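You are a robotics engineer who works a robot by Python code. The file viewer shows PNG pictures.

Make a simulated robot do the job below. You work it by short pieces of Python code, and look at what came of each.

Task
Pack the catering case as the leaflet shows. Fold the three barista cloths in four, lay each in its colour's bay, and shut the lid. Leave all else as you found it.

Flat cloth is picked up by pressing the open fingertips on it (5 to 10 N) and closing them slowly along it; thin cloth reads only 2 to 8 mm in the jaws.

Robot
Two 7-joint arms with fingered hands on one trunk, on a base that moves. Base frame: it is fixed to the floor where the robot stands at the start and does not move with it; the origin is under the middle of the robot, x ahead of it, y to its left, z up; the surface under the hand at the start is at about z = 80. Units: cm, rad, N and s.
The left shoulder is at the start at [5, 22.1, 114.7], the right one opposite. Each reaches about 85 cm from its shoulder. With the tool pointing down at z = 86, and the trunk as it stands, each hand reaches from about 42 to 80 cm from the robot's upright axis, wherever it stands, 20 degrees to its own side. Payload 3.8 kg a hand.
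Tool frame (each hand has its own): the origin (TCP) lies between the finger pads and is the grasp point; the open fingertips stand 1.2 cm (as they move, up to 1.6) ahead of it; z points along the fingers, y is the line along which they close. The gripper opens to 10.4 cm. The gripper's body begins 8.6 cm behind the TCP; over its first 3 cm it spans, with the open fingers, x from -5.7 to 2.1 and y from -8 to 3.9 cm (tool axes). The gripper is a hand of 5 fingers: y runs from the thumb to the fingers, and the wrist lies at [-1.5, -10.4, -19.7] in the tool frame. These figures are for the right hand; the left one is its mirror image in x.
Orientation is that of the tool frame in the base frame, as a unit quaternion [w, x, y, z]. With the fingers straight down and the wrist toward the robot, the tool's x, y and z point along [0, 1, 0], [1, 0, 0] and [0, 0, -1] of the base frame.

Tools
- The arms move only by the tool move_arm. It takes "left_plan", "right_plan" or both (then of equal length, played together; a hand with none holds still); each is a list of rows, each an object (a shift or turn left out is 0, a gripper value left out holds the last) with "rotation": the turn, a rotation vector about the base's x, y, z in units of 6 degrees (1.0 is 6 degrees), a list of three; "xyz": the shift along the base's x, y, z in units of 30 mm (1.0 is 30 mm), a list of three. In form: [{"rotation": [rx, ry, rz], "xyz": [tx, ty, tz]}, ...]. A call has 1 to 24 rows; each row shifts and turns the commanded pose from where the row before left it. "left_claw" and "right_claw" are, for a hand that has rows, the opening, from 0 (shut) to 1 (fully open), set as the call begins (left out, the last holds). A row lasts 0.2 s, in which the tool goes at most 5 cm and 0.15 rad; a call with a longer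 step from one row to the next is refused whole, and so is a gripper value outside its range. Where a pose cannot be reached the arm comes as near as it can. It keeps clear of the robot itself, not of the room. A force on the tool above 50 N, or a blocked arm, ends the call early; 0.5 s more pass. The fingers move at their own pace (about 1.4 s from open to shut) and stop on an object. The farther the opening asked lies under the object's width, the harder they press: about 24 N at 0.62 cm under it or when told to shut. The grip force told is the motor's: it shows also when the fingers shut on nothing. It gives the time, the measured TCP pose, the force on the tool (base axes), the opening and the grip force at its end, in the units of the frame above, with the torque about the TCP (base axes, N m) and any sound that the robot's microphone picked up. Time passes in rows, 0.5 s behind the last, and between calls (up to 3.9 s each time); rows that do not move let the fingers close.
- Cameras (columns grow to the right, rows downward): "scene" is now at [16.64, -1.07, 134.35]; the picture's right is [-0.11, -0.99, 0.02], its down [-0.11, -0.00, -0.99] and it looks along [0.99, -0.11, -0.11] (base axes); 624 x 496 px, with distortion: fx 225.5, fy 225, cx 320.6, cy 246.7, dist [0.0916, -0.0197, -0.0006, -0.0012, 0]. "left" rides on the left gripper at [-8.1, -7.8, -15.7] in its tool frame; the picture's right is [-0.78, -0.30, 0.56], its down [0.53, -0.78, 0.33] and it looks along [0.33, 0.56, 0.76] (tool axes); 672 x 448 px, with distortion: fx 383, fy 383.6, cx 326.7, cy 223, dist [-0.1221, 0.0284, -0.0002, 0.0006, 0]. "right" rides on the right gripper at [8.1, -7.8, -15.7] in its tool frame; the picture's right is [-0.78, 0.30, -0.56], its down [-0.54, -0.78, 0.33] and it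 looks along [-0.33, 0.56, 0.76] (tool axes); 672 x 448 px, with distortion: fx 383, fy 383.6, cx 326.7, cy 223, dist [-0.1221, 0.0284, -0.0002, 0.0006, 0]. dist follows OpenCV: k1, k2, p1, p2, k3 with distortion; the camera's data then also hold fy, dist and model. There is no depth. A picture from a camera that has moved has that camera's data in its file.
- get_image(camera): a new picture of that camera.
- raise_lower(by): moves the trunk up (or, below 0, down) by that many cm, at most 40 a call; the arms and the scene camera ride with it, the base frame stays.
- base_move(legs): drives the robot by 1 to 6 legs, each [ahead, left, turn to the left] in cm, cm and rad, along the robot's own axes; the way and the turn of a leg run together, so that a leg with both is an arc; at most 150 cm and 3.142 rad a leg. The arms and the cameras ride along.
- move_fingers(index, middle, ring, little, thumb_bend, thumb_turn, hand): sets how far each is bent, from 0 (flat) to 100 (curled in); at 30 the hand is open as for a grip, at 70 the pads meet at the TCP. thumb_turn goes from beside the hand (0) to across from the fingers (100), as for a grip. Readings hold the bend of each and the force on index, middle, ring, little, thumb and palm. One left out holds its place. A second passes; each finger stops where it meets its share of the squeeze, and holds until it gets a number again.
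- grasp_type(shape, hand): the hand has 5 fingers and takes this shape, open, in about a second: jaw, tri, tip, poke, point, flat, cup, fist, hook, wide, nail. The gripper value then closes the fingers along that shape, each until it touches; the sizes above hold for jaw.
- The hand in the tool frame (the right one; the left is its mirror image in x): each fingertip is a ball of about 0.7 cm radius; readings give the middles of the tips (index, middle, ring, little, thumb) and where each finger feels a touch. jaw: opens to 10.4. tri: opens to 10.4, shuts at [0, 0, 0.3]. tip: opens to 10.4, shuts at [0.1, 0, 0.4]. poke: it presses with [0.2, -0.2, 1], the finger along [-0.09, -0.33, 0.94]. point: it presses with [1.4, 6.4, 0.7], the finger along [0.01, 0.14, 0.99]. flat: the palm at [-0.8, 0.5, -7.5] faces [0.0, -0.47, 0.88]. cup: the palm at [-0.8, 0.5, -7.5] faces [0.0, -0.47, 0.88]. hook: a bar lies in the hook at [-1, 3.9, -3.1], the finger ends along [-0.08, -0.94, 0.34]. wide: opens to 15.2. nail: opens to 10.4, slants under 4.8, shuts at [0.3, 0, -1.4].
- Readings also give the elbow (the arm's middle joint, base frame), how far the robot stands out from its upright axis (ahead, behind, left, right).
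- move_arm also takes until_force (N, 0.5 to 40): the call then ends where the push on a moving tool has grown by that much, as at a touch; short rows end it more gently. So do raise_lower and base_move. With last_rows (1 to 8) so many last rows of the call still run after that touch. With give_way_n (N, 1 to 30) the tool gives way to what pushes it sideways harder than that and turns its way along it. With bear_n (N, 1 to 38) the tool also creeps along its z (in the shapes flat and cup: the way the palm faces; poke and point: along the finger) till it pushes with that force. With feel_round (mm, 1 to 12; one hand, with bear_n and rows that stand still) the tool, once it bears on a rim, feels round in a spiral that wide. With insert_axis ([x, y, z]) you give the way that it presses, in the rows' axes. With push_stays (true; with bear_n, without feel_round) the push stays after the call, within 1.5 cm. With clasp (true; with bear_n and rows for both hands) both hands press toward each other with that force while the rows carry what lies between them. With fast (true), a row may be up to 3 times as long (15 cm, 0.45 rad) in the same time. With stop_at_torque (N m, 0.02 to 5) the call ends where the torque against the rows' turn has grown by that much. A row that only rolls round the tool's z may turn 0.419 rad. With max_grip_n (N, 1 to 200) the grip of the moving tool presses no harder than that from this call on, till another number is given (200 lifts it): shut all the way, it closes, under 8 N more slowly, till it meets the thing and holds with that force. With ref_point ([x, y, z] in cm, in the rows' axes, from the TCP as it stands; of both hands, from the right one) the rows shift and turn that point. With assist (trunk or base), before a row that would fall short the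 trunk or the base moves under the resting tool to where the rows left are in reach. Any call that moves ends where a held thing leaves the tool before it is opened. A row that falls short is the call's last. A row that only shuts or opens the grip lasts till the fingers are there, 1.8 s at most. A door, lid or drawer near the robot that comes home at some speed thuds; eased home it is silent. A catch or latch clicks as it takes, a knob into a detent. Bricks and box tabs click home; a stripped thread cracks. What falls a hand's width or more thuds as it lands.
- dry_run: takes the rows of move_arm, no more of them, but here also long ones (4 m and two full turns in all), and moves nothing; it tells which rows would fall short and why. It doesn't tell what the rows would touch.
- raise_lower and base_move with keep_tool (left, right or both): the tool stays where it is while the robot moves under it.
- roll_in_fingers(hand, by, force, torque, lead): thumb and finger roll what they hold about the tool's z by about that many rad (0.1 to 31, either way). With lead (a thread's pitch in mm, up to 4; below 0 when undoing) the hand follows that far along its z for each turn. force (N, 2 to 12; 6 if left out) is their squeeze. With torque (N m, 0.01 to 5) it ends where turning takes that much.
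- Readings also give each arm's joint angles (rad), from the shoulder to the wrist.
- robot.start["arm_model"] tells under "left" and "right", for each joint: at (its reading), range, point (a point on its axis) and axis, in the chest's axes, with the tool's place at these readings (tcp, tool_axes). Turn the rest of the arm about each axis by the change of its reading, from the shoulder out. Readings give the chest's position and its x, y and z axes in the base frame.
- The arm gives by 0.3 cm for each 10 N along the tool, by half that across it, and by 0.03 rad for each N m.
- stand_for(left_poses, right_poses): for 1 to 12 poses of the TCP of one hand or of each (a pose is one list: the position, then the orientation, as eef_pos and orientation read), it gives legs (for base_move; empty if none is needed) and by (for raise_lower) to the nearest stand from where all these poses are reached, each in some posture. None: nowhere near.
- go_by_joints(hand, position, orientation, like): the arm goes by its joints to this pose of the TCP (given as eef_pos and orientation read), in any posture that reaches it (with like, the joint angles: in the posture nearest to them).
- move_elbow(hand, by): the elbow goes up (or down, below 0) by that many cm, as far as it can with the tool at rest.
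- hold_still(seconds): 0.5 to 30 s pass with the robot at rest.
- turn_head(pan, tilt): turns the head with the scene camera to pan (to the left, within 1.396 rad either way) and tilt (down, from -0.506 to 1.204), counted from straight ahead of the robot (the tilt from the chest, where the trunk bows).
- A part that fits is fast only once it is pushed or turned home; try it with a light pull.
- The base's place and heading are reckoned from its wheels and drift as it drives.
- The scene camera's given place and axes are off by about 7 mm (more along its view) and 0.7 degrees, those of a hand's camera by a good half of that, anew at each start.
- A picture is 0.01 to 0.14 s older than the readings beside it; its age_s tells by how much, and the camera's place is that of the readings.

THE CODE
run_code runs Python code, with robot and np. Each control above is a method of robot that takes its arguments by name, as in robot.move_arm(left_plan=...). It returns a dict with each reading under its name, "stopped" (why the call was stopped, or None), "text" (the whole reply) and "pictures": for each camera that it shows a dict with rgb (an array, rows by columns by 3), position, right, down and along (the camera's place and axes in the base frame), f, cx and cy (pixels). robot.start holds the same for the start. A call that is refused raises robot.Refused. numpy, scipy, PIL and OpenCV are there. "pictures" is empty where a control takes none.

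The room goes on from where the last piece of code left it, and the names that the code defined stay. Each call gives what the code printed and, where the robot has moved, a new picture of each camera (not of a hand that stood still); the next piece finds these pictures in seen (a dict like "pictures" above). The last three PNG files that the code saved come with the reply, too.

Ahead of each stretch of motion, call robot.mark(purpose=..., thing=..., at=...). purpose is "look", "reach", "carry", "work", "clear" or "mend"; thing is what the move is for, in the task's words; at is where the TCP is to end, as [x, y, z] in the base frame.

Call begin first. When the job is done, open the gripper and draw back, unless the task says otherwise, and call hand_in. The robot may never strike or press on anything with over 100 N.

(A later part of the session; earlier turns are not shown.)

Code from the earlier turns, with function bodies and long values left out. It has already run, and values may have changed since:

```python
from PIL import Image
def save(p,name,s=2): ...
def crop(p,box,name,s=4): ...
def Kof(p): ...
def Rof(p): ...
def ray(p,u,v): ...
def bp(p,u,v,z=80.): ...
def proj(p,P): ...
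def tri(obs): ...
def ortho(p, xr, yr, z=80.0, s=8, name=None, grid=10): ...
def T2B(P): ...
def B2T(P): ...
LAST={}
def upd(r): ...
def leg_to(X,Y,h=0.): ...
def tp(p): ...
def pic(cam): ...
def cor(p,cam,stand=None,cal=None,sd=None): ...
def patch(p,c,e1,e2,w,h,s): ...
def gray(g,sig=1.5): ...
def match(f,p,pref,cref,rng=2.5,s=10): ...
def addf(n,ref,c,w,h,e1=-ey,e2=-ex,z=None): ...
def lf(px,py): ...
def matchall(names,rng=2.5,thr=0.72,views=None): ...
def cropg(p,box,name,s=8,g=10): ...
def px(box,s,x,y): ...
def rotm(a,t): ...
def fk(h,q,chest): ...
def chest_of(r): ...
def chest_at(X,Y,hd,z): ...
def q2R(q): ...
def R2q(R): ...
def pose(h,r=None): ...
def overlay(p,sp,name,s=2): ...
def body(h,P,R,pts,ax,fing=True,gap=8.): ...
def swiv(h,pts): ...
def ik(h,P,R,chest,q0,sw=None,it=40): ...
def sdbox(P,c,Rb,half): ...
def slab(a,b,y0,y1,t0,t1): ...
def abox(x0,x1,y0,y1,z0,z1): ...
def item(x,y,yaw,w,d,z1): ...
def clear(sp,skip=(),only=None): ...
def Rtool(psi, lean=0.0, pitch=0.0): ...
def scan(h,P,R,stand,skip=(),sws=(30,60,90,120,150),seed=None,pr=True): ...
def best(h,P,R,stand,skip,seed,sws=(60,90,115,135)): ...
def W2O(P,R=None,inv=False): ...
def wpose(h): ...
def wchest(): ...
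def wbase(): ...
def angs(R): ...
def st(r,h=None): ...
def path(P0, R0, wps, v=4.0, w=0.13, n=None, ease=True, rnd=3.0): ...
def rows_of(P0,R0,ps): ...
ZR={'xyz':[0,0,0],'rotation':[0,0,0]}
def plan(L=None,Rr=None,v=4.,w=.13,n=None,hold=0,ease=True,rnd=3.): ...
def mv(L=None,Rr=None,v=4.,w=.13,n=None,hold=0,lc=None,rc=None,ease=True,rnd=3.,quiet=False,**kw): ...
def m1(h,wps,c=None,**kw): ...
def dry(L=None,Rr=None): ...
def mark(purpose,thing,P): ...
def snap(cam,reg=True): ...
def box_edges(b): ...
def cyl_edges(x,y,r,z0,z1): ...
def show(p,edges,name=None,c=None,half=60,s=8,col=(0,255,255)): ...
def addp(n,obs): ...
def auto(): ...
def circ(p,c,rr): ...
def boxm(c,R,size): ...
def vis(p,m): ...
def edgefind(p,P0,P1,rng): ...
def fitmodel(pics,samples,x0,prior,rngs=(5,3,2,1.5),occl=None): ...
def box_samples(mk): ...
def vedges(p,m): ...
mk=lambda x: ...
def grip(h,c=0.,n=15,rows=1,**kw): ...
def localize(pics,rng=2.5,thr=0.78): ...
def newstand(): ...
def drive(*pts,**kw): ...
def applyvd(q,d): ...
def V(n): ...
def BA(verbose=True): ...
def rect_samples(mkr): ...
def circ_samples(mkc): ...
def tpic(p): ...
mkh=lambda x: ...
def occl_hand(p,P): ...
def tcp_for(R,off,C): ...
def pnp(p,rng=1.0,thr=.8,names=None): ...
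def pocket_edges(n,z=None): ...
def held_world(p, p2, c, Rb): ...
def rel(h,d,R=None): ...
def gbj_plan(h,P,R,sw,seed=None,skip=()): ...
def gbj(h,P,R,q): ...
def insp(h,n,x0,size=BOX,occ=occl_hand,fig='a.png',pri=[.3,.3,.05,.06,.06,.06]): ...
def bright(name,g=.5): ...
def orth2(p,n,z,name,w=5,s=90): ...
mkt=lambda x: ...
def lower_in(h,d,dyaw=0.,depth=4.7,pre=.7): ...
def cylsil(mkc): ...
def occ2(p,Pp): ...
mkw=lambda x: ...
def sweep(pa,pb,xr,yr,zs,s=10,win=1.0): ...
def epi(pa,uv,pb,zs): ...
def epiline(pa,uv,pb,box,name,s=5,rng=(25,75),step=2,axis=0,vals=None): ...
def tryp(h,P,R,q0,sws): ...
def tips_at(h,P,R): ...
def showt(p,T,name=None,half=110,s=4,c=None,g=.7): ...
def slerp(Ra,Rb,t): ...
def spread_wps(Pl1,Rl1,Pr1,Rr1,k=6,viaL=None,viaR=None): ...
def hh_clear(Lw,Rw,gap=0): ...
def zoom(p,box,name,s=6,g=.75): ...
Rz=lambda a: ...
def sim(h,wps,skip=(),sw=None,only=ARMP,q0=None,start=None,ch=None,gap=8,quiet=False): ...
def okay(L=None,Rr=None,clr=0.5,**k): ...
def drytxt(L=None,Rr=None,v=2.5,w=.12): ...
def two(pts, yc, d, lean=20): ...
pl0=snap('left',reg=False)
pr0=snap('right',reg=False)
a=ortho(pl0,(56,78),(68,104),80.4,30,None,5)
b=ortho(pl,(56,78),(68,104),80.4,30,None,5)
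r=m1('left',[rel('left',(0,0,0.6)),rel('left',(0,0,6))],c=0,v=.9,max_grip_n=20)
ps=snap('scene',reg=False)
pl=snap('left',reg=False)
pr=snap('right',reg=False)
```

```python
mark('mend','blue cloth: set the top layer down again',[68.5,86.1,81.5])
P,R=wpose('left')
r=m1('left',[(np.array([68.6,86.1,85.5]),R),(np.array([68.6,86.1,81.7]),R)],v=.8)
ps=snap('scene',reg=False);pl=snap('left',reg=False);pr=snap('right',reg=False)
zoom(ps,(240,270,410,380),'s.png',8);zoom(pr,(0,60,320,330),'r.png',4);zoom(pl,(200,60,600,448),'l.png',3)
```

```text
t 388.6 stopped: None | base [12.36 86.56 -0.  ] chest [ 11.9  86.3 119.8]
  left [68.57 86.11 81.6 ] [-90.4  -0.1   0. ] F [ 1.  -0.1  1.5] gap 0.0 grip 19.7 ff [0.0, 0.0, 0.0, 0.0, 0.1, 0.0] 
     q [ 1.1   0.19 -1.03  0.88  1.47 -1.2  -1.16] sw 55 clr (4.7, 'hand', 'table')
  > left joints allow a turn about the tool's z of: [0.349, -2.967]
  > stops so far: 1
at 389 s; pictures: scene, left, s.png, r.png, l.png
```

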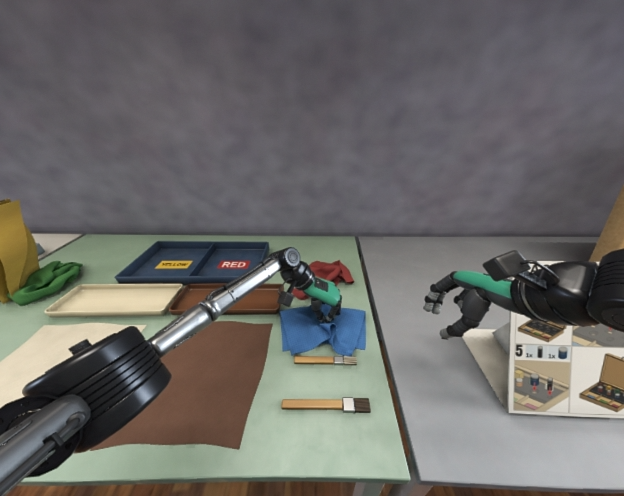

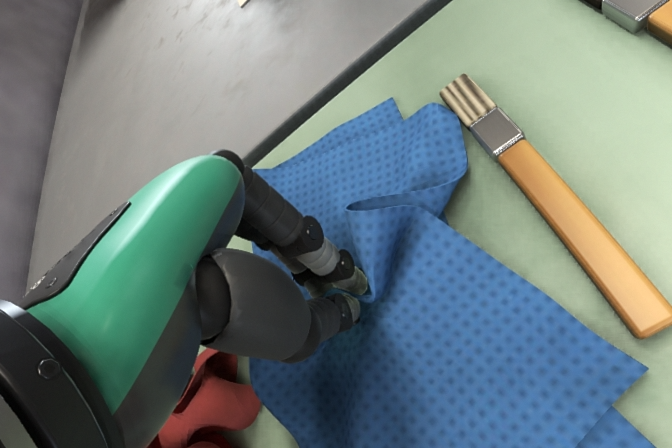

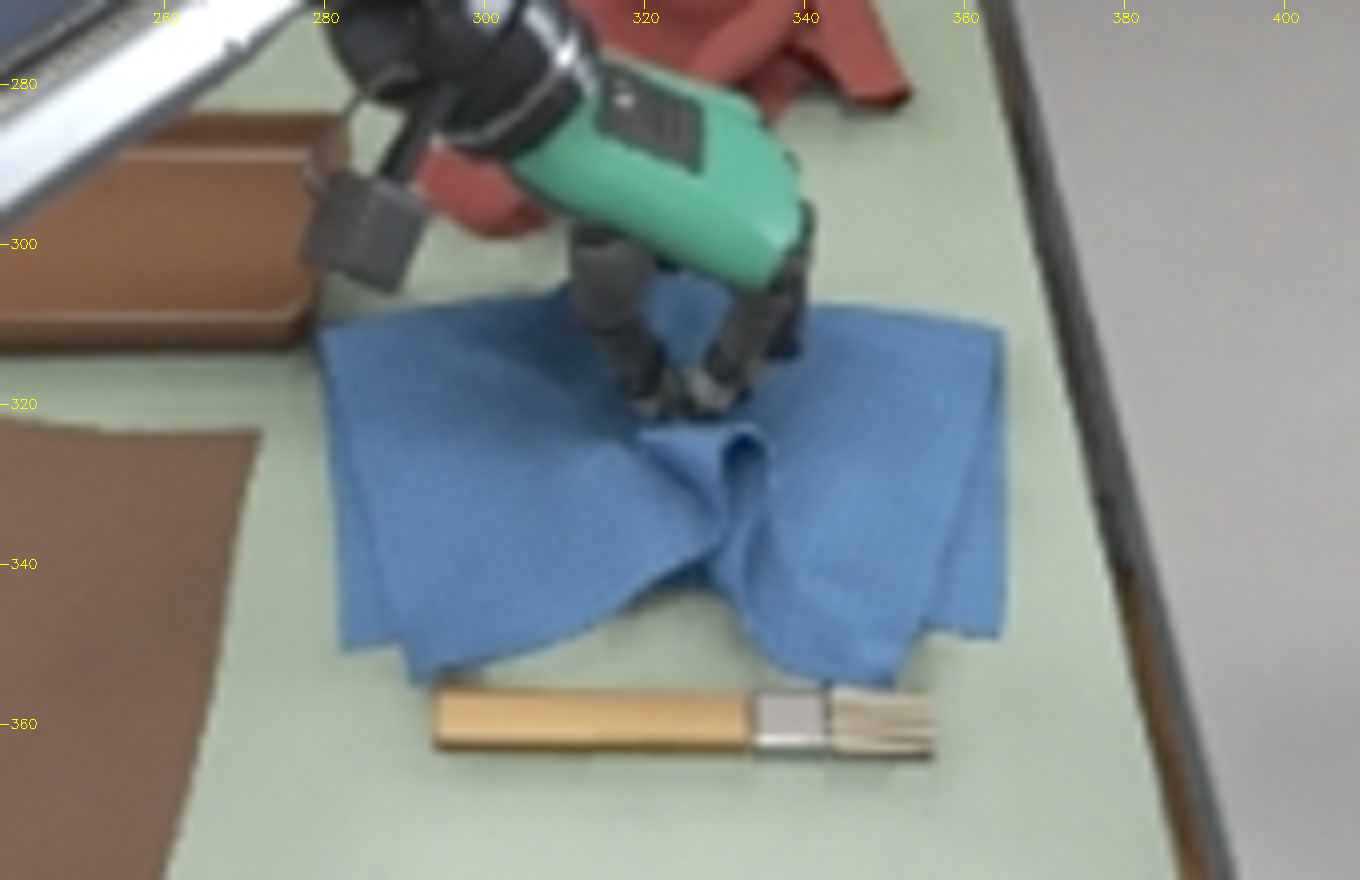

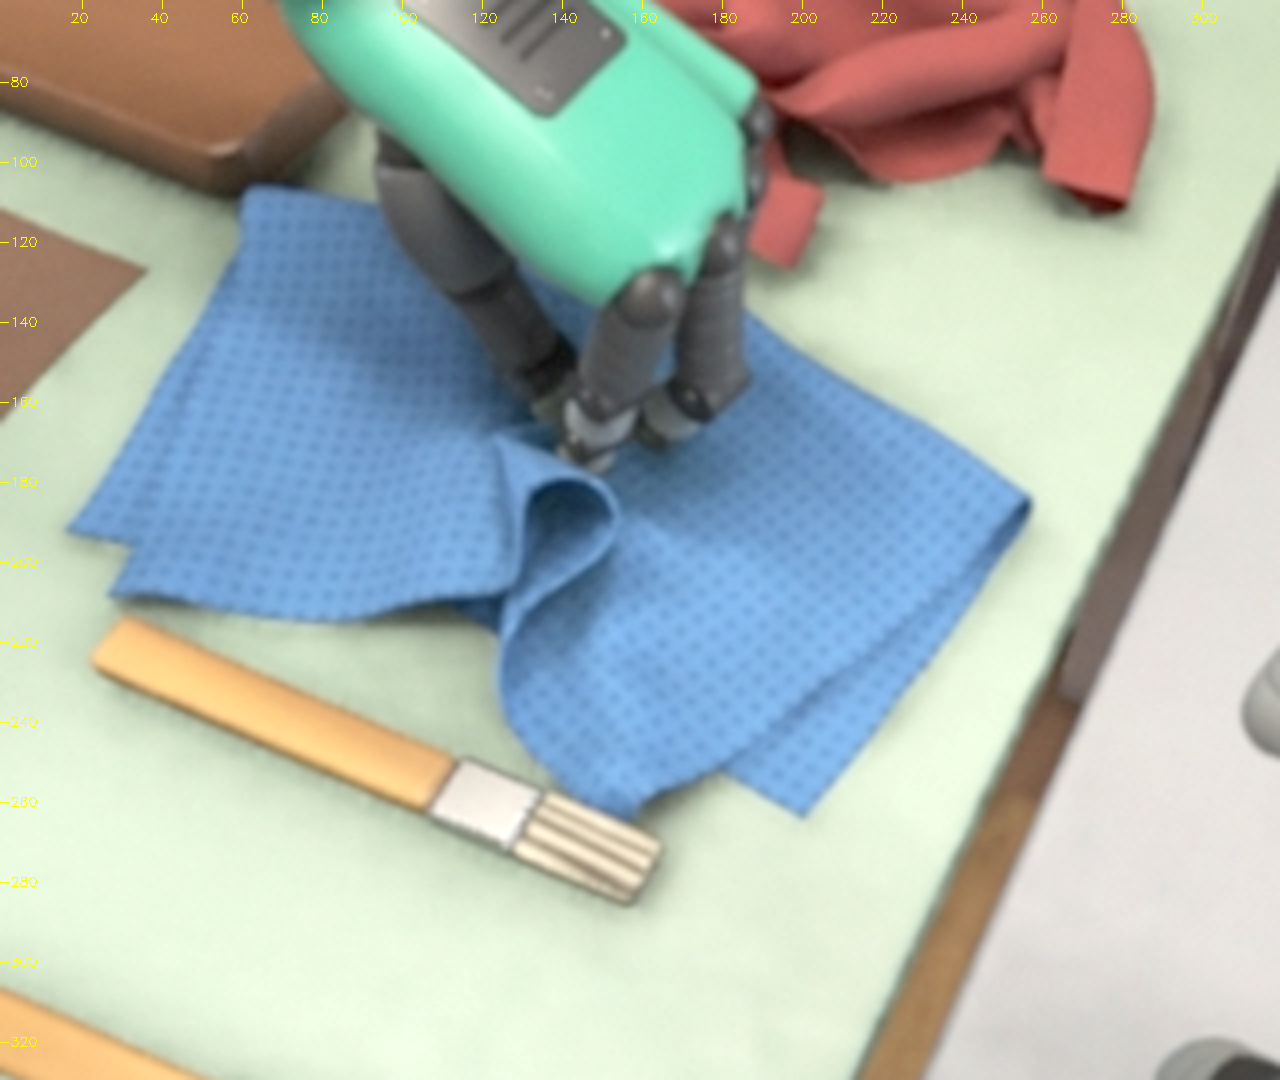

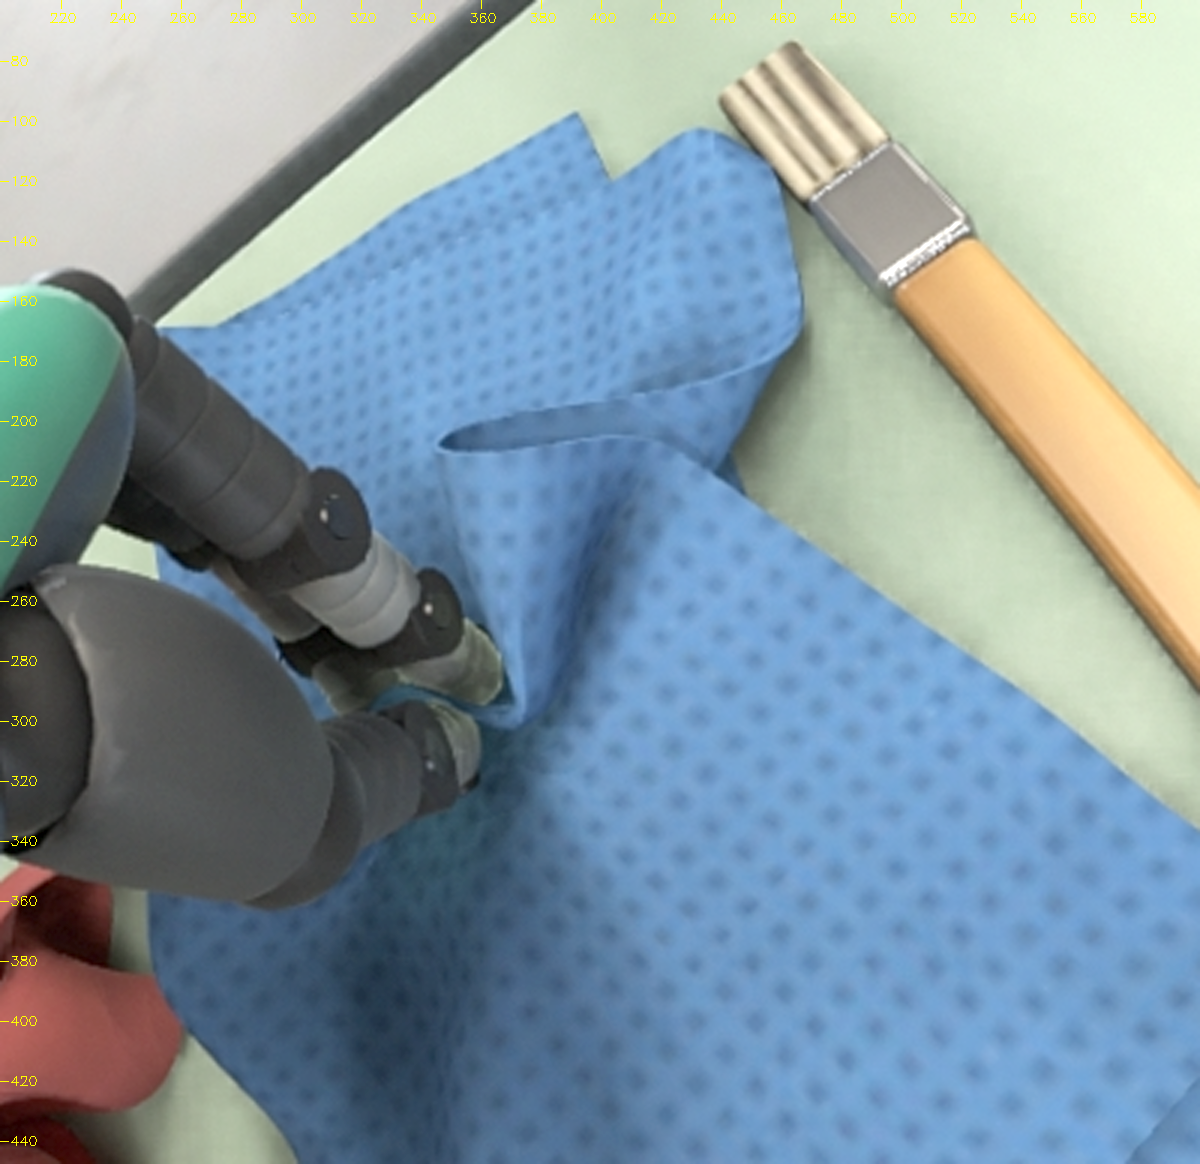

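```python
a=ortho(pr,(56,78),(68,104),80.4,30,None,5);b=ortho(ps,(56,78),(68,104),80.4,30,None,5);Image.fromarray(np.vstack([a,b])).save('a.png')
```

```text
at 389 s; pictures: a.png
```

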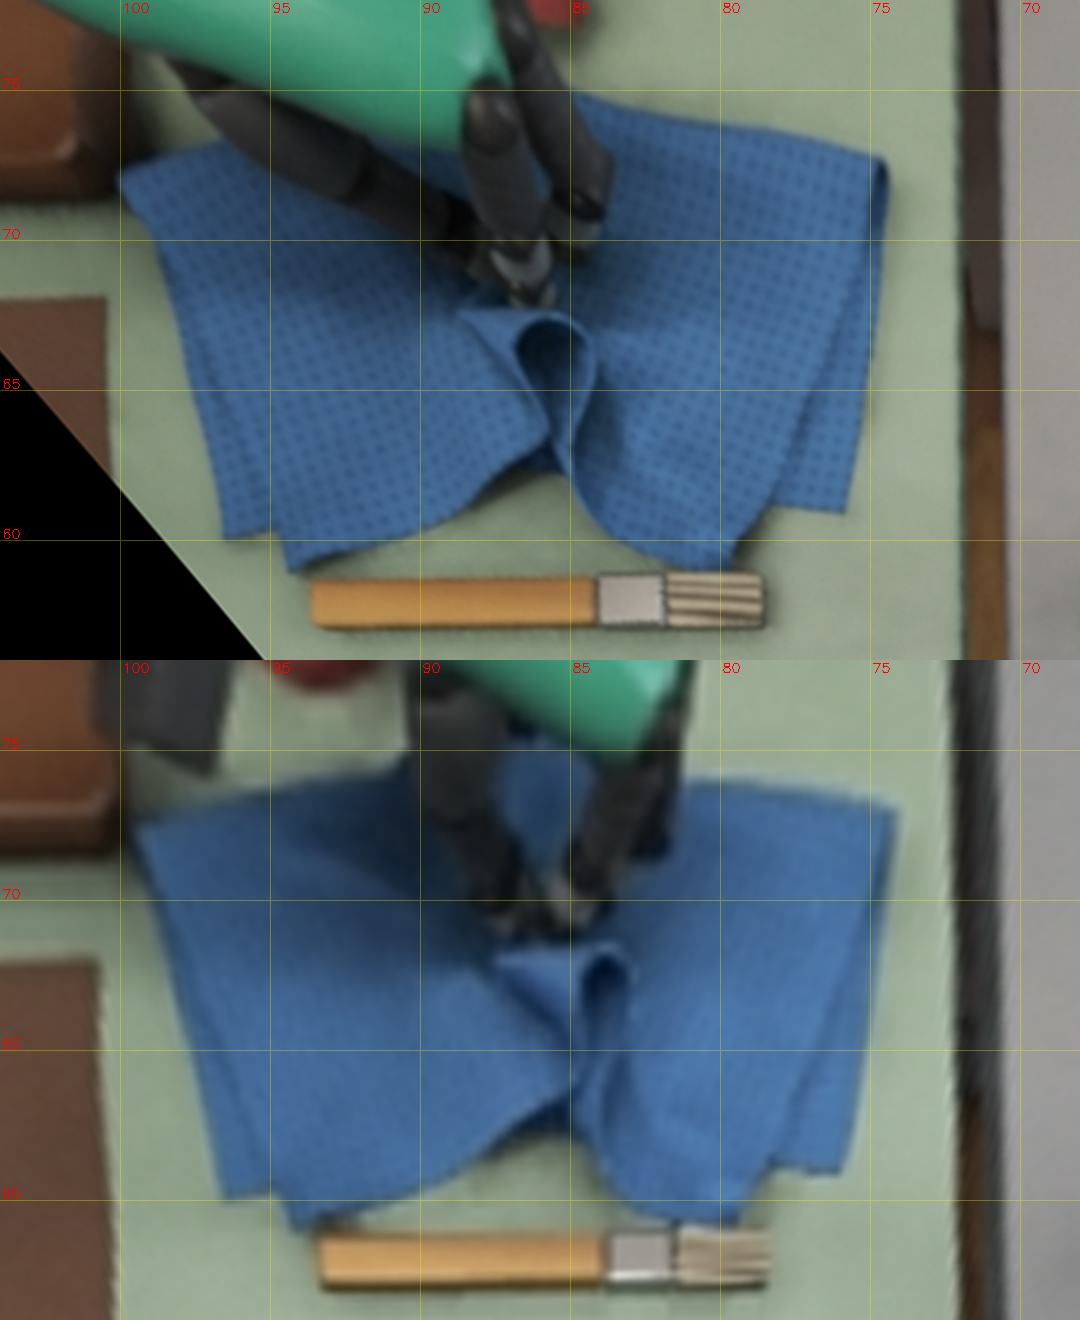

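```python
P,R=wpose('left')
RlA,RrA=Rtool(-69,0,8),Rtool(69,0,8)
mark('mend','blue cloth: smooth the strip',[63.1,93.8,81.5])
r=upd(robot.move_arm(left_plan=[ZR],left_claw=.28))
Lw=[(P+[0,0.2,3.5],R),(np.array([66,91,88.]),Rtool(-80,0,4)),(np.array([63.1,94.2,86.]),RlA)]
r=m1('left',Lw,v=2.5)
ql=np.array(LAST['left_joint angles'])
qr=gbj_plan('right',[63.9,78.5,88.],RrA,58,seed=ql)
ps=snap('scene',reg=False);pl=snap('left',reg=False);pr=snap('right',reg=False)
a=ortho(pr,(56,78),(68,104),80.4,30,None,5);b=ortho(ps,(56,78),(68,104),80.4,30,None,5);Image.fromarray(np.vstack([a,b])).save('a.png')
q0=np.array(LAST['right_joint angles'])
for t in np.linspace(0,1,9): F=fk('right',q0+(qr-q0)*t,wchest());print(np.round(F[0],1),clear(body('right',*F,gap=3)))
sim('right',[(np.array([63.9,78.5,88.]),RrA),(np.array([63.9,79.9,81.5]),RrA),(np.array([63,73.9,81.5]),Rtool(90,0,8))],gap=1)
```

```text
t 391.9 stopped: None | base [12.36 86.56 -0.  ] chest [ 11.9  86.3 119.8]
  left [63.19 94.29 86.13] [-68.9   0.1   8.2] F [0.8 0.3 0.2] gap 2.81 grip 0.0 ff [0.0, 0.0, 0.0, 0.0, 0.0, 0.0] 
     q [ 0.84  0.71 -0.91  1.64  1.42 -0.98 -0.64] sw 62 clr (9.4, 'hand', 'table')
  > left joints allow a turn about the tool's z of: [2.443, -2.269]
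  > stops so far: 1
gbj right q [ 0.81  0.7  -0.81  1.65  1.39 -1.05 -0.62] err 0.0 0.0 clr (6.3, 'thumb', 'table') mid [ 71.05  76.3  119.64]
[ 55.   66.  100.1] (9.8, 'fing', 'leaflet')
[ 54.9  75.2 104.6] (16.2, 'hand', 'leaflet')
[ 57.5  80.3 112.1] (15.5, 'wrist', 'leaflet')
[ 63.5  80.2 118.5] (14.2, 'wrist', 'leaflet')
[ 71.1  76.3 119.6] (8.9, 'cam', 'leaflet')
[ 77.   71.8 113.9] (7.0, 'cam', 'leaflet')
[ 78.   70.  103.4] (11.3, 'cam', 'leaflet')
[73.1 72.7 93. ] (10.9, 'wrist', 'leaflet')
[63.9 78.5 88. ] (6.7, 'thumb', 'table')
sim right worst (4.3, 'hand', 'table', array([63. , 73.9, 81.5])) err 6.32 margin 0.0 min|q6| 0.13 q [ 1.81  0.55 -2.57  1.32 -2.86 -0.74 -2.13] sw 139
at 392 s; pictures: scene, left, a.png
```

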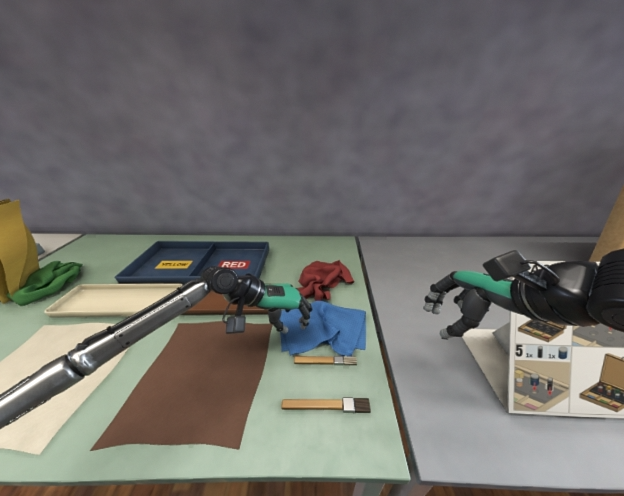

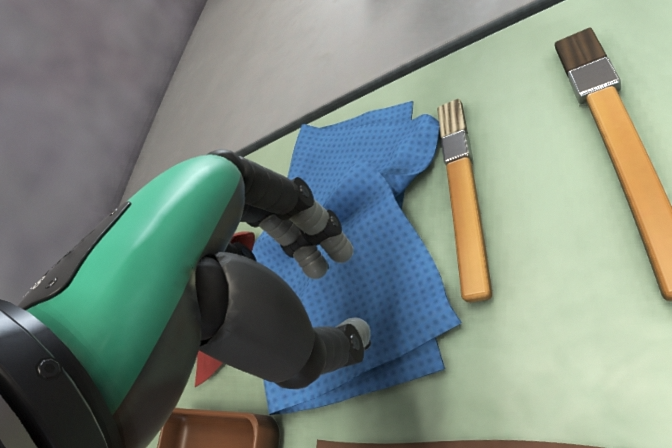

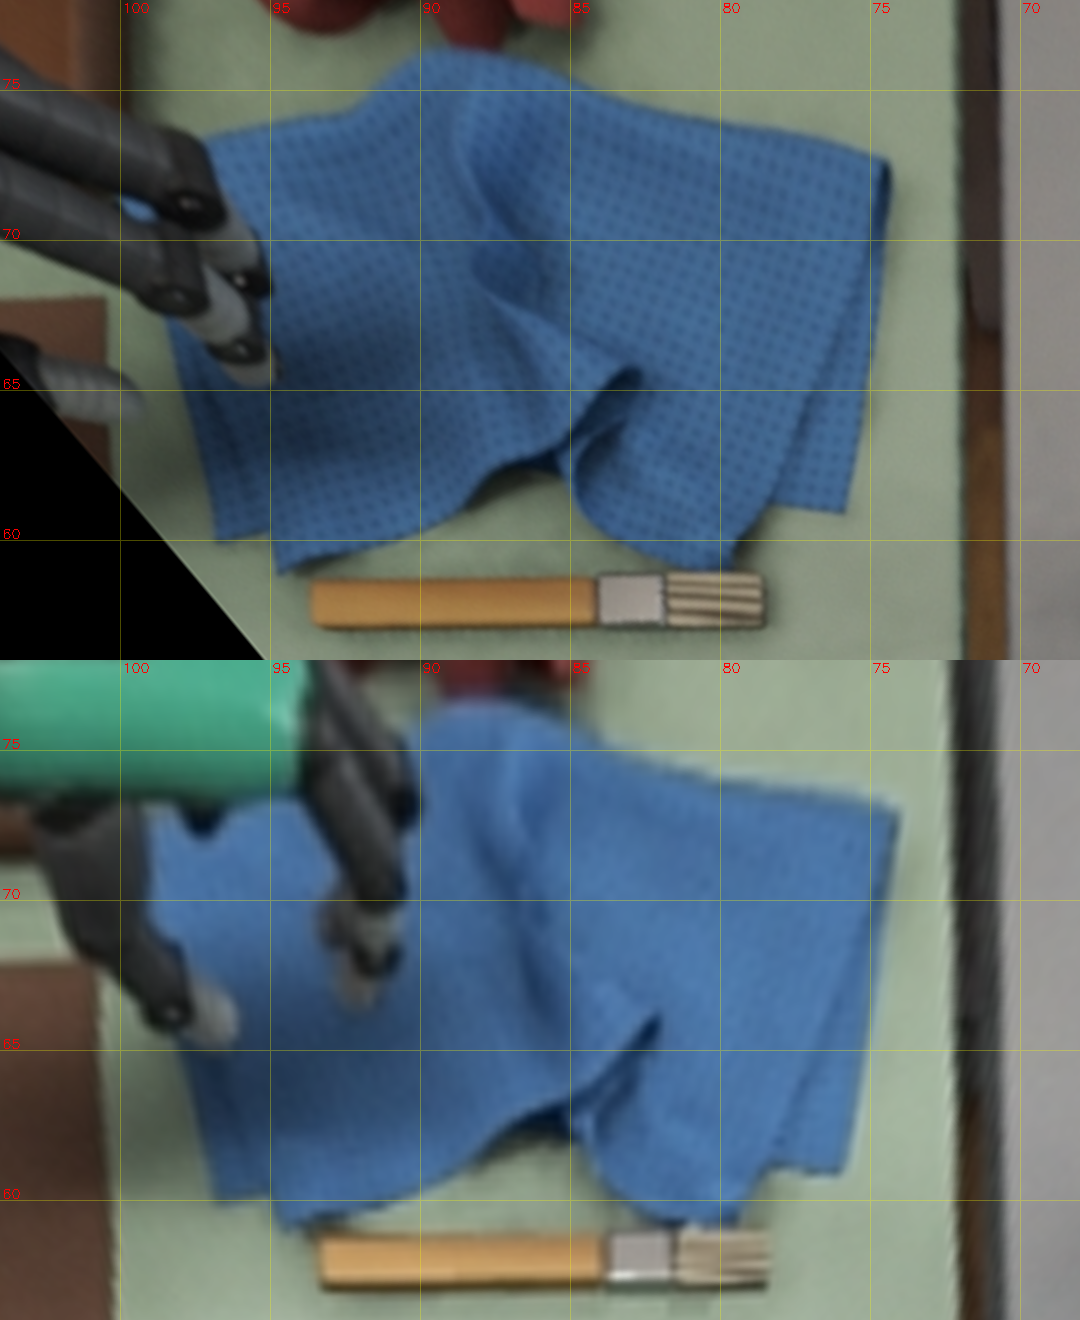

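```python
RlA,RrA=Rtool(-69,0,3),Rtool(-15,6,-2)
RlB,RrB=Rtool(-90,0,3),Rtool(6,6,-2)
Pl0,Pr0=np.array([63.1,93.9,82.3]),np.array([64.1,79.6,82.3])
Lw=[(Pl0+[0,0,2],RlA),(Pl0,RlA)];Rw=[(Pr0+[-1,-3,6],RrA),(Pr0+[0,0,2],RrA),(Pr0,RrA)]
hh_clear(Lw,Rw,1)
if okay(Lw+[(np.array([63,97,81.4]),RlB)],Rw+[(np.array([63,73.9,81.4]),RrB)],gap=1):
    mark('mend','blue cloth: smooth the strip',Pr0-[0,0,.9])
    r=mv(L=Lw,Rr=Rw,v=2.5,lc=.04,rc=.04)
    r=upd(robot.move_arm(left_plan=[ZR]*6,right_plan=[ZR]*6,bear_n=2.5));st(r)
ps=snap('scene',reg=False);pl=snap('left',reg=False);pr=snap('right',reg=False)
zoom(ps,(240,270,410,380),'s.png',8)
```

```text
hand-hand (np.float64(7.0), 'hand', 'cam', 12) dist 14.3 30.9
sim left worst (4.5, 'hand', 'table', array([63. , 97. , 81.4])) err 0.0 margin 0.8 min|q6| 1.0 q [ 0.91  0.6  -0.96  1.34  1.59 -1.21 -1.16] sw 62
sim right worst (4.1, 'hand', 'table', array([63. , 73.9, 81.4])) err 0.0 margin 0.16 min|q6| 0.86 q [ 1.4   0.87 -1.79  1.85 -2.46  0.86 -1.84] sw 95
t 394.7 stopped: None | base [12.36 86.56  0.  ] chest [ 11.7  86.2 120. ]
  left [62.95 93.82 82.37] [-69.   -0.2   3. ] F [-0.7  0.1 -0.9] gap 0.36 grip 0.0 ff [0.0, 0.0, 0.1, 0.0, 0.1, 0.1] 
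     q [ 0.85  0.65 -0.98  1.56  1.33 -0.99 -0.62] sw 62 clr (5.5, 'hand', 'table')
  right [64.11 79.56 82.26] [-14.8  -5.9  -1.9] F [ 0.2 -0.5  1. ] gap 0.57 grip 0.1 ff [0.0, 0.1, 0.0, 0.1, 0.1, 0.0] 
     q [ 1.35  0.62 -1.71  1.77 -2.54  1.23 -1.43] sw 88 clr (5.1, 'hand', 'table')
  > left joints allow a turn about the tool's z of: [2.269, -2.269]
  > right joints allow a turn about the tool's z of: [2.269, -1.047]
  > stops so far: 1
t 396.4 stopped: None | base [12.36 86.56 -0.  ] chest [ 11.7  86.2 120. ]
  left [63.02 93.84 81.51] [-69.   -0.2   3. ] F [ 0.3 -0.2  0. ] gap 0.36 grip 0.0 ff [0.0, 0.0, 0.0, 0.0, 0.0, 0.0] 
     q [ 0.84  0.64 -0.98  1.54  1.33 -0.98 -0.63] sw 61 clr (4.7, 'hand', 'table')
  right [64.22 79.68 81.63] [-14.8  -5.9  -1.9] F [-0.5 -0.5 -0.2] gap 0.57 grip 0.1 ff [0.1, 0.0, 0.0, 0.0, 0.0, 0.0] 
     q [ 1.34  0.61 -1.71  1.75 -2.55  1.22 -1.43] sw 88 clr (4.4, 'hand', 'table')
  > left joints allow a turn about the tool's z of: [2.269, -2.269]
  > right joints allow a turn about the tool's z of: [2.269, -1.047]
  > stops so far: 1
at 396 s; pictures: scene, right, left, s.png
```

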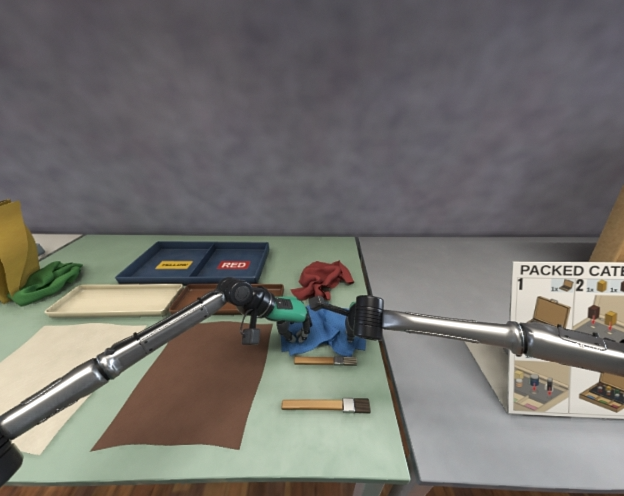

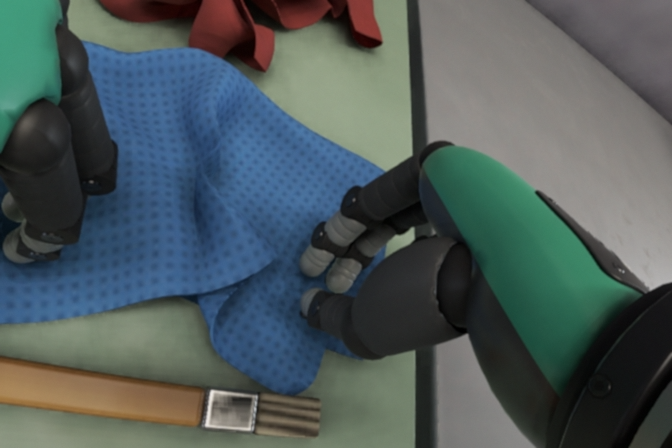

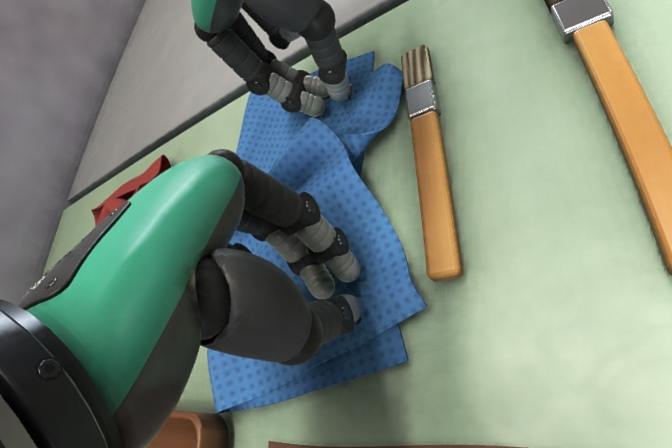

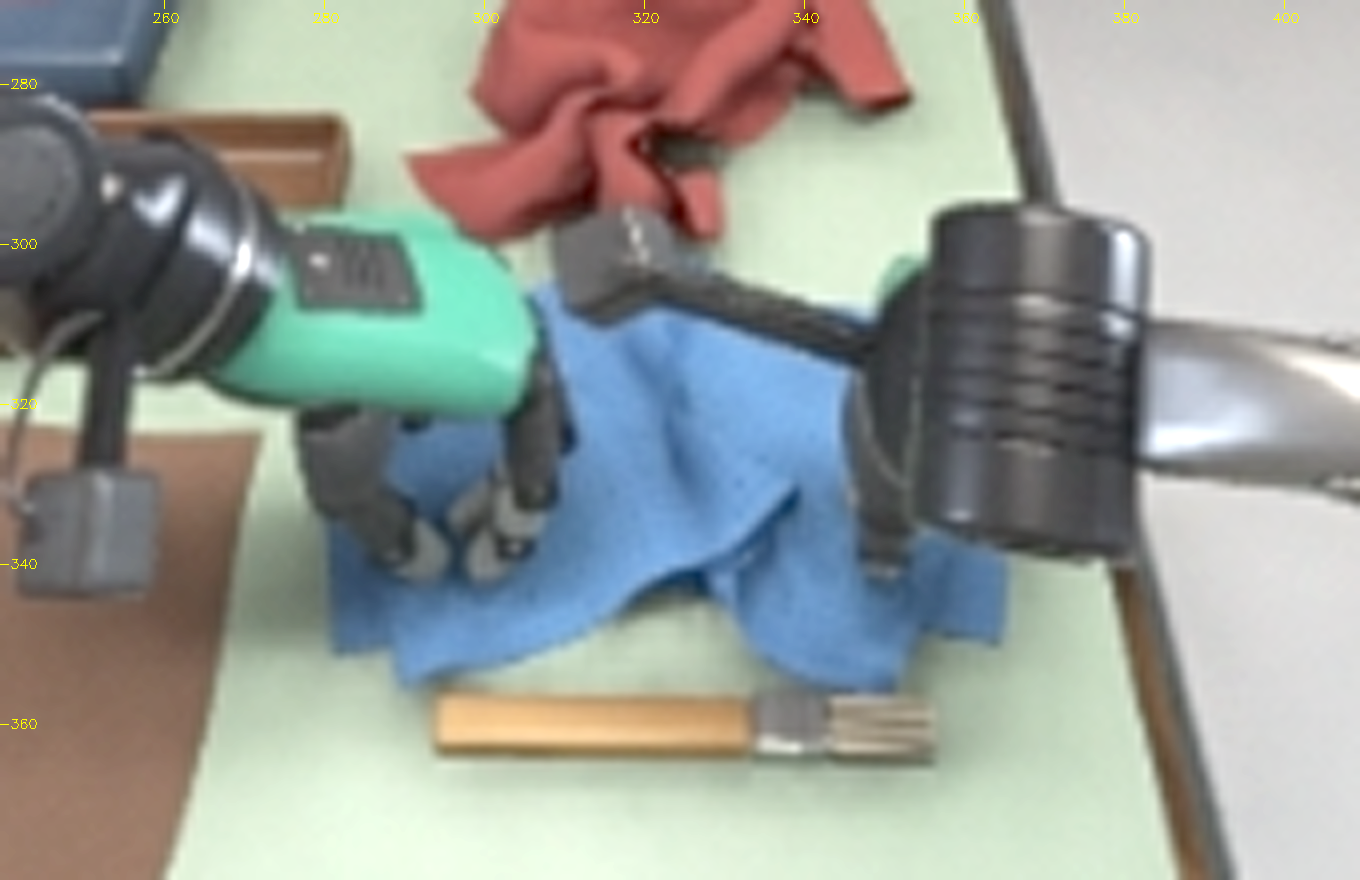

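```python
Pl,_=wpose('left');Pr,_=wpose('right')
pl_,_=plan([(np.array([63.7,96.9,Pl[2]]),RlB)],[(np.array([63.7,73.8,Pr[2]]),RrB)],v=.7,w=.05)
rows={k:[ZR]*4+v for k,v in pl_.items()};print(len(rows['left_plan']))
r=upd(robot.move_arm(**rows,bear_n=2.5));st(r)
ps=snap('scene',reg=False);pl=snap('left',reg=False);pr=snap('right',reg=False)
a=ortho(pr,(56,78),(68,104),80.4,30,None,5);b=ortho(pl,(56,78),(68,104),80.4,30,None,5);Image.fromarray(np.vstack([a,b])).save('a.png')
zoom(ps,(240,270,410,380),'s.png',8)
```

```text
15
t 399.9 stopped: None | base [12.36 86.56 -0.  ] chest [ 11.8  86.3 119.9]
  left [63.68 96.9  81.34] [-89.7  -0.1   3. ] F [ 0.1 -1.7  3.5] gap 0.41 grip 0.0 ff [0.1, 0.0, 0.0, 0.0, 0.0, 0.1] 
     q [ 0.92  0.57 -0.95  1.29  1.58 -1.22 -1.17] sw 60 clr (4.4, 'hand', 'table')
  right [63.74 73.84 81.55] [ 5.9 -6.2 -1.6] F [0.4 1.3 3.7] gap 0.57 grip 0.1 ff [0.1, 0.0, 0.0, 0.1, 0.0, 0.0] 
     q [ 1.39  0.86 -1.78  1.83 -2.45  0.85 -1.85] sw 95 clr (4.2, 'hand', 'table')
  > left joints allow a turn about the tool's z of: [1.222, -3.142]
  > right joints allow a turn about the tool's z of: [2.967, -0.524]
  > stops so far: 1
at 400 s; pictures: scene, right, left, a.png, s.png
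```

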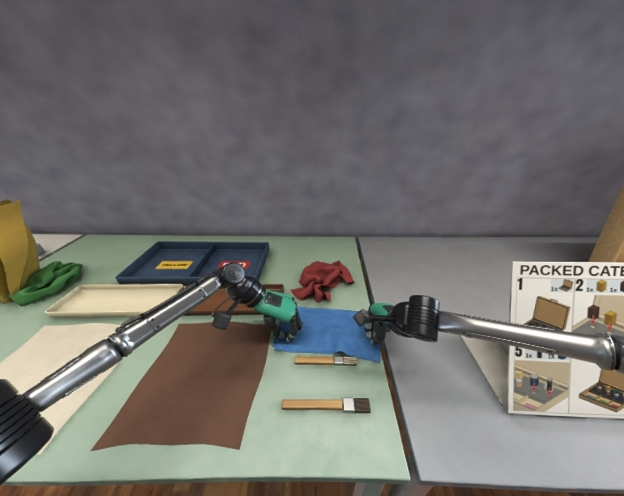

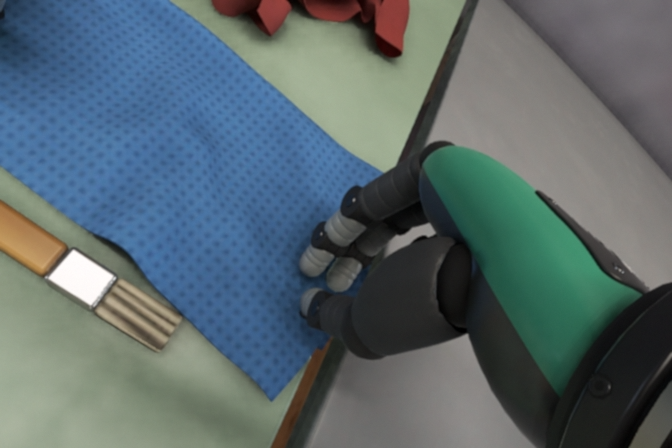

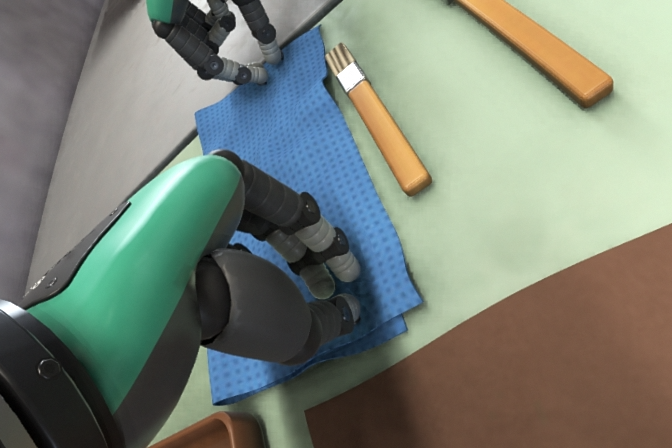

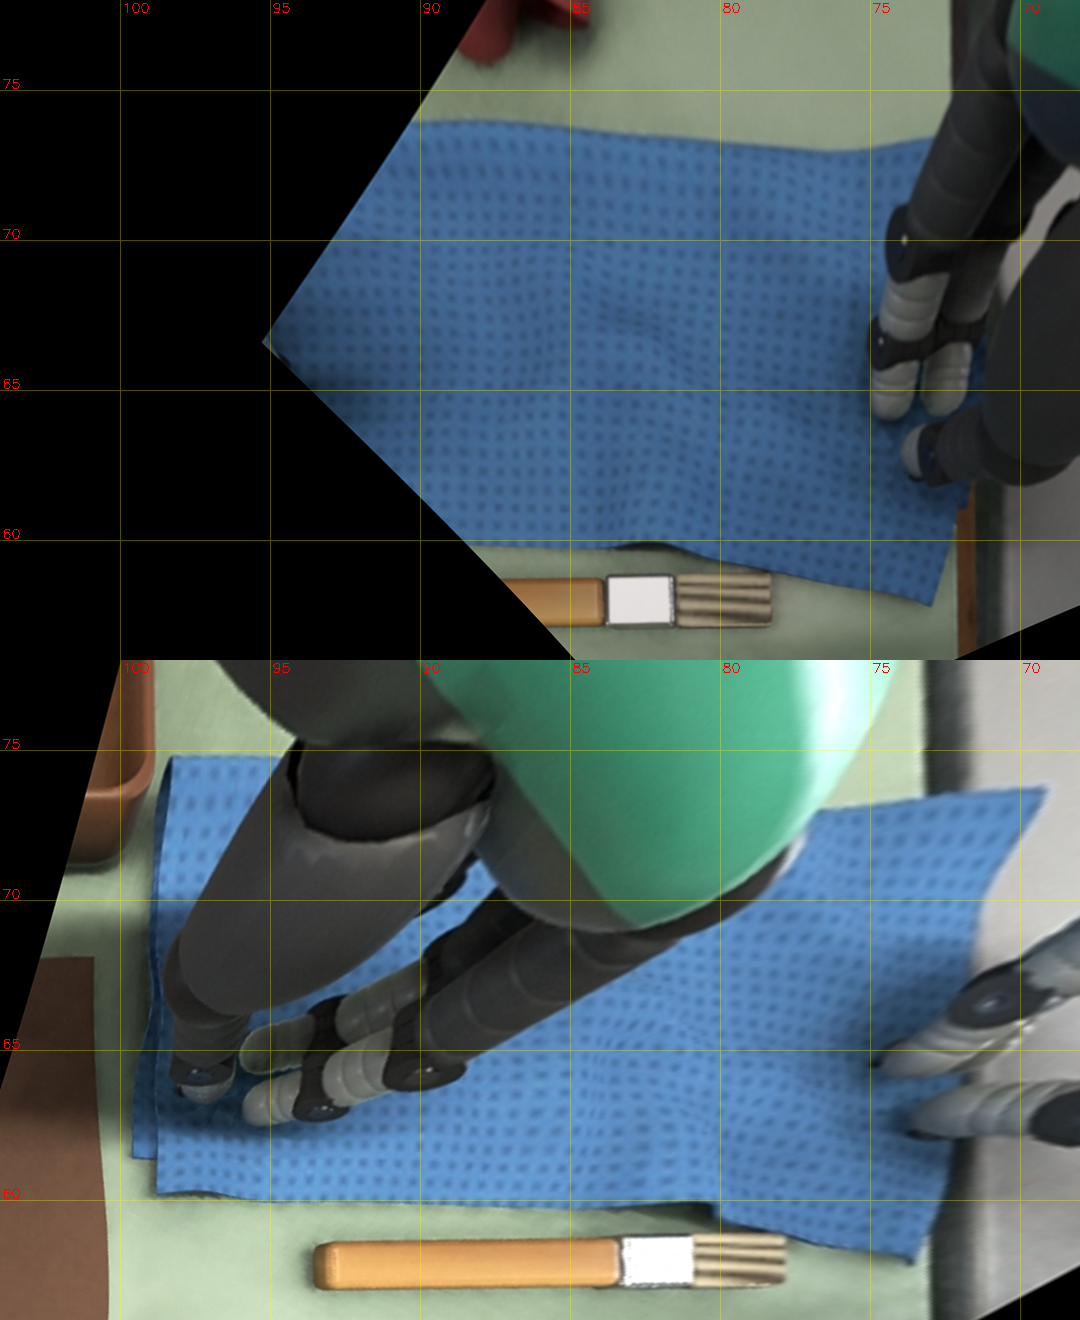

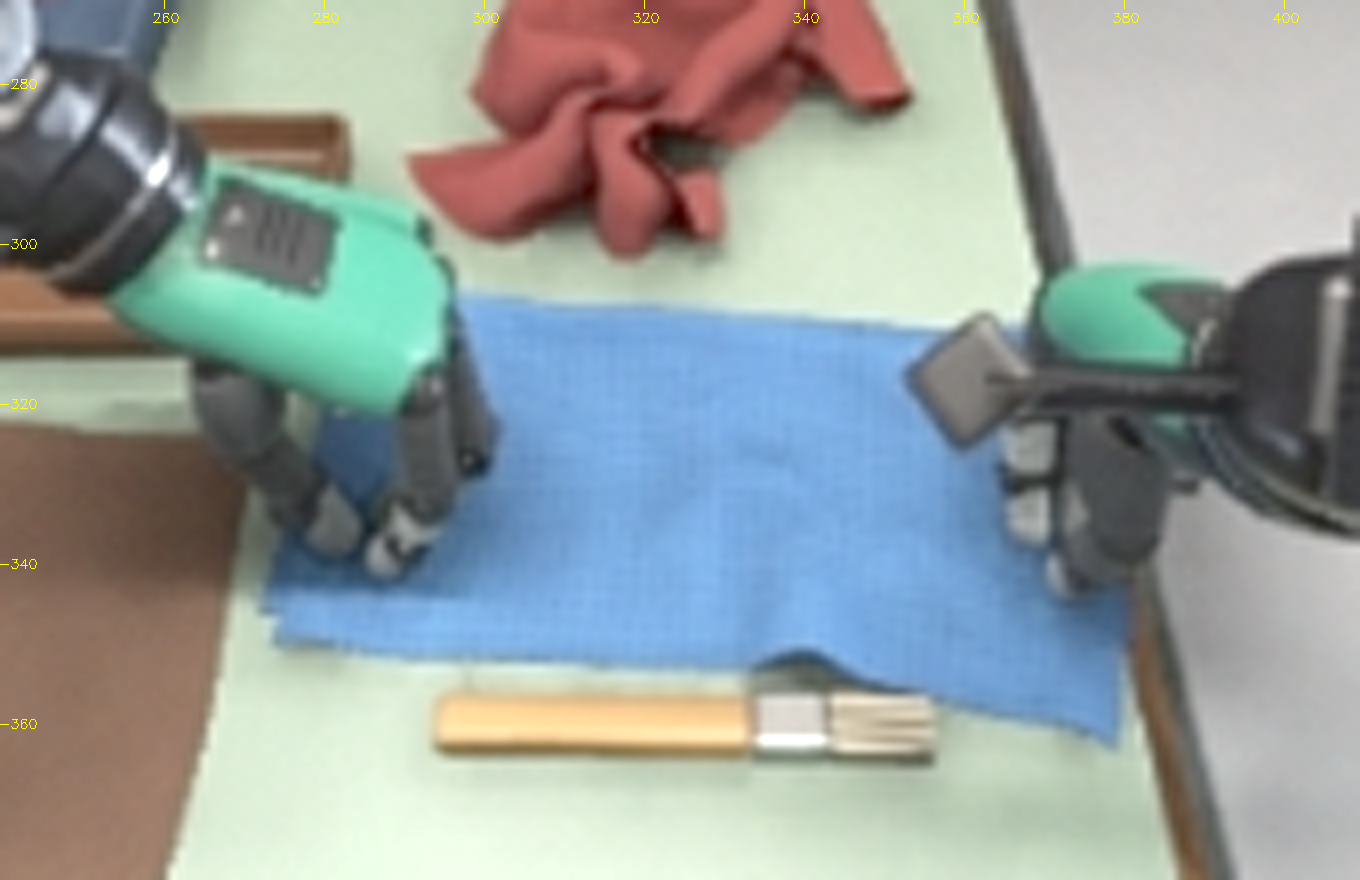

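```python
Pl,_=wpose('left');Pr,_=wpose('right')
pl_,_=plan([(np.array([64.2,97.4,Pl[2]]),RlB)],[(np.array([65.6,73.4,Pr[2]]),Rtool(14,6,-2))],v=.6,w=.05)
r=upd(robot.move_arm(**pl_,bear_n=2.5));st(r)
Pl,Rl=wpose('left');Pr,Rr_=wpose('right')
Lw=[(Pl+[0,0,3],Rl),(np.array([67,92,89.]),Rtool(-90,0)),(np.array([68.5,86.,87.]),Rtool(-90,0))]
Rw=[(Pr+[0,0,3],Rr_),(np.array([60,68,91.]),Rtool(0,20)),(np.array([55,66,95.]),Rtool(0,20))]
hh_clear(Lw,Rw,8)
if okay(Lw,Rw,gap=8):
    mark('reach','middle of the half-folded blue cloth',[68.5,86,81.4])
    r=mv(L=Lw,Rr=Rw,v=2.5)
ps=snap('scene',reg=False);pl=snap('left',reg=False);pr=snap('right',reg=False)
a=ortho(pr,(56,78),(68,104),80.4,30,None,5);b=ortho(ps,(56,78),(68,104),80.4,30,None,5);Image.fromarray(np.vstack([a,b])).save('a.png')
ortho(pl,(56,78),(68,104),80.4,30,'b.png',5)
```

```text
t 401.6 stopped: None | base [12.36 86.56  0.  ] chest [ 11.8  86.3 119.9]
  left [64.17 97.36 81.29] [-90.3   0.3   3.1] F [0.5 0.7 0.8] gap 0.3 grip 3.0 ff [0.1, 0.1, 0.0, 0.0, 0.0, 0.1] 
     q [ 0.93  0.56 -0.94  1.24  1.59 -1.24 -1.21] sw 60 clr (4.3, 'hand', 'table')
  right [65.54 73.27 81.45] [14.6 -5.9 -2.3] F [-0.4  1.1  3.9] gap 0.52 grip 0.1 ff [0.0, 0.1, 0.0, 0.0, 0.0, 0.1] 
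     q [ 1.43  0.84 -1.81  1.72 -2.28  0.71 -2.12] sw 97 clr (4.2, 'hand', 'table')
  > left joints allow a turn about the tool's z of: [1.047, -2.967]
  > right joints allow a turn about the tool's z of: [2.618, -0.349]
  > stops so far: 1
hand-hand (np.float64(15.0), 'fing', 'fing', 8) dist 24.1 25.4
sim left worst (6.3, 'hand', 'table', array([64.2, 97.3, 83.2])) err 0.0 margin 0.63 min|q6| 1.26 q [ 1.16  0.23 -1.02  1.    1.49 -1.26 -1.04] sw 56
sim right worst (6.1, 'hand', 'table', array([65.5, 73.2, 83.4])) err 0.0 margin 0.18 min|q6| 0.73 q [ 1.55  1.5  -1.69  2.33 -2.14  0.78 -1.97] sw 93
t 404.2 stopped: None | base [12.36 86.56  0.  ] chest [ 11.9  86.3 119.9]
  left [68.62 85.97 86.9 ] [-89.9  -0.    0. ] F [ 0.2 -0.3  0.9] gap 0.51 grip 0.0 ff [0.0, 0.0, 0.0, 0.1, 0.0, 0.0] 
     q [ 1.14  0.23 -1.    1.    1.46 -1.27 -1.04] sw 54 clr (9.9, 'hand', 'table')
  right [54.94 66.21 94.93] [  0.1 -19.9   0. ] F [ 0.7  0.4 -0.1] gap 0.55 grip 0.1 ff [0.0, 0.1, 0.0, 0.0, 0.0, 0.0] 
     q [ 1.51  1.5  -1.65  2.34 -2.15  0.78 -1.97] sw 93 clr (9.4, 'hand', 'leaflet')
  > left joints allow a turn about the tool's z of: [0.349, -2.967]
  > right joints allow a turn about the tool's z of: [5.585, -0.349]
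  > stops so far: 1
at 404 s; pictures: scene, right, left, a.png, b.png
```

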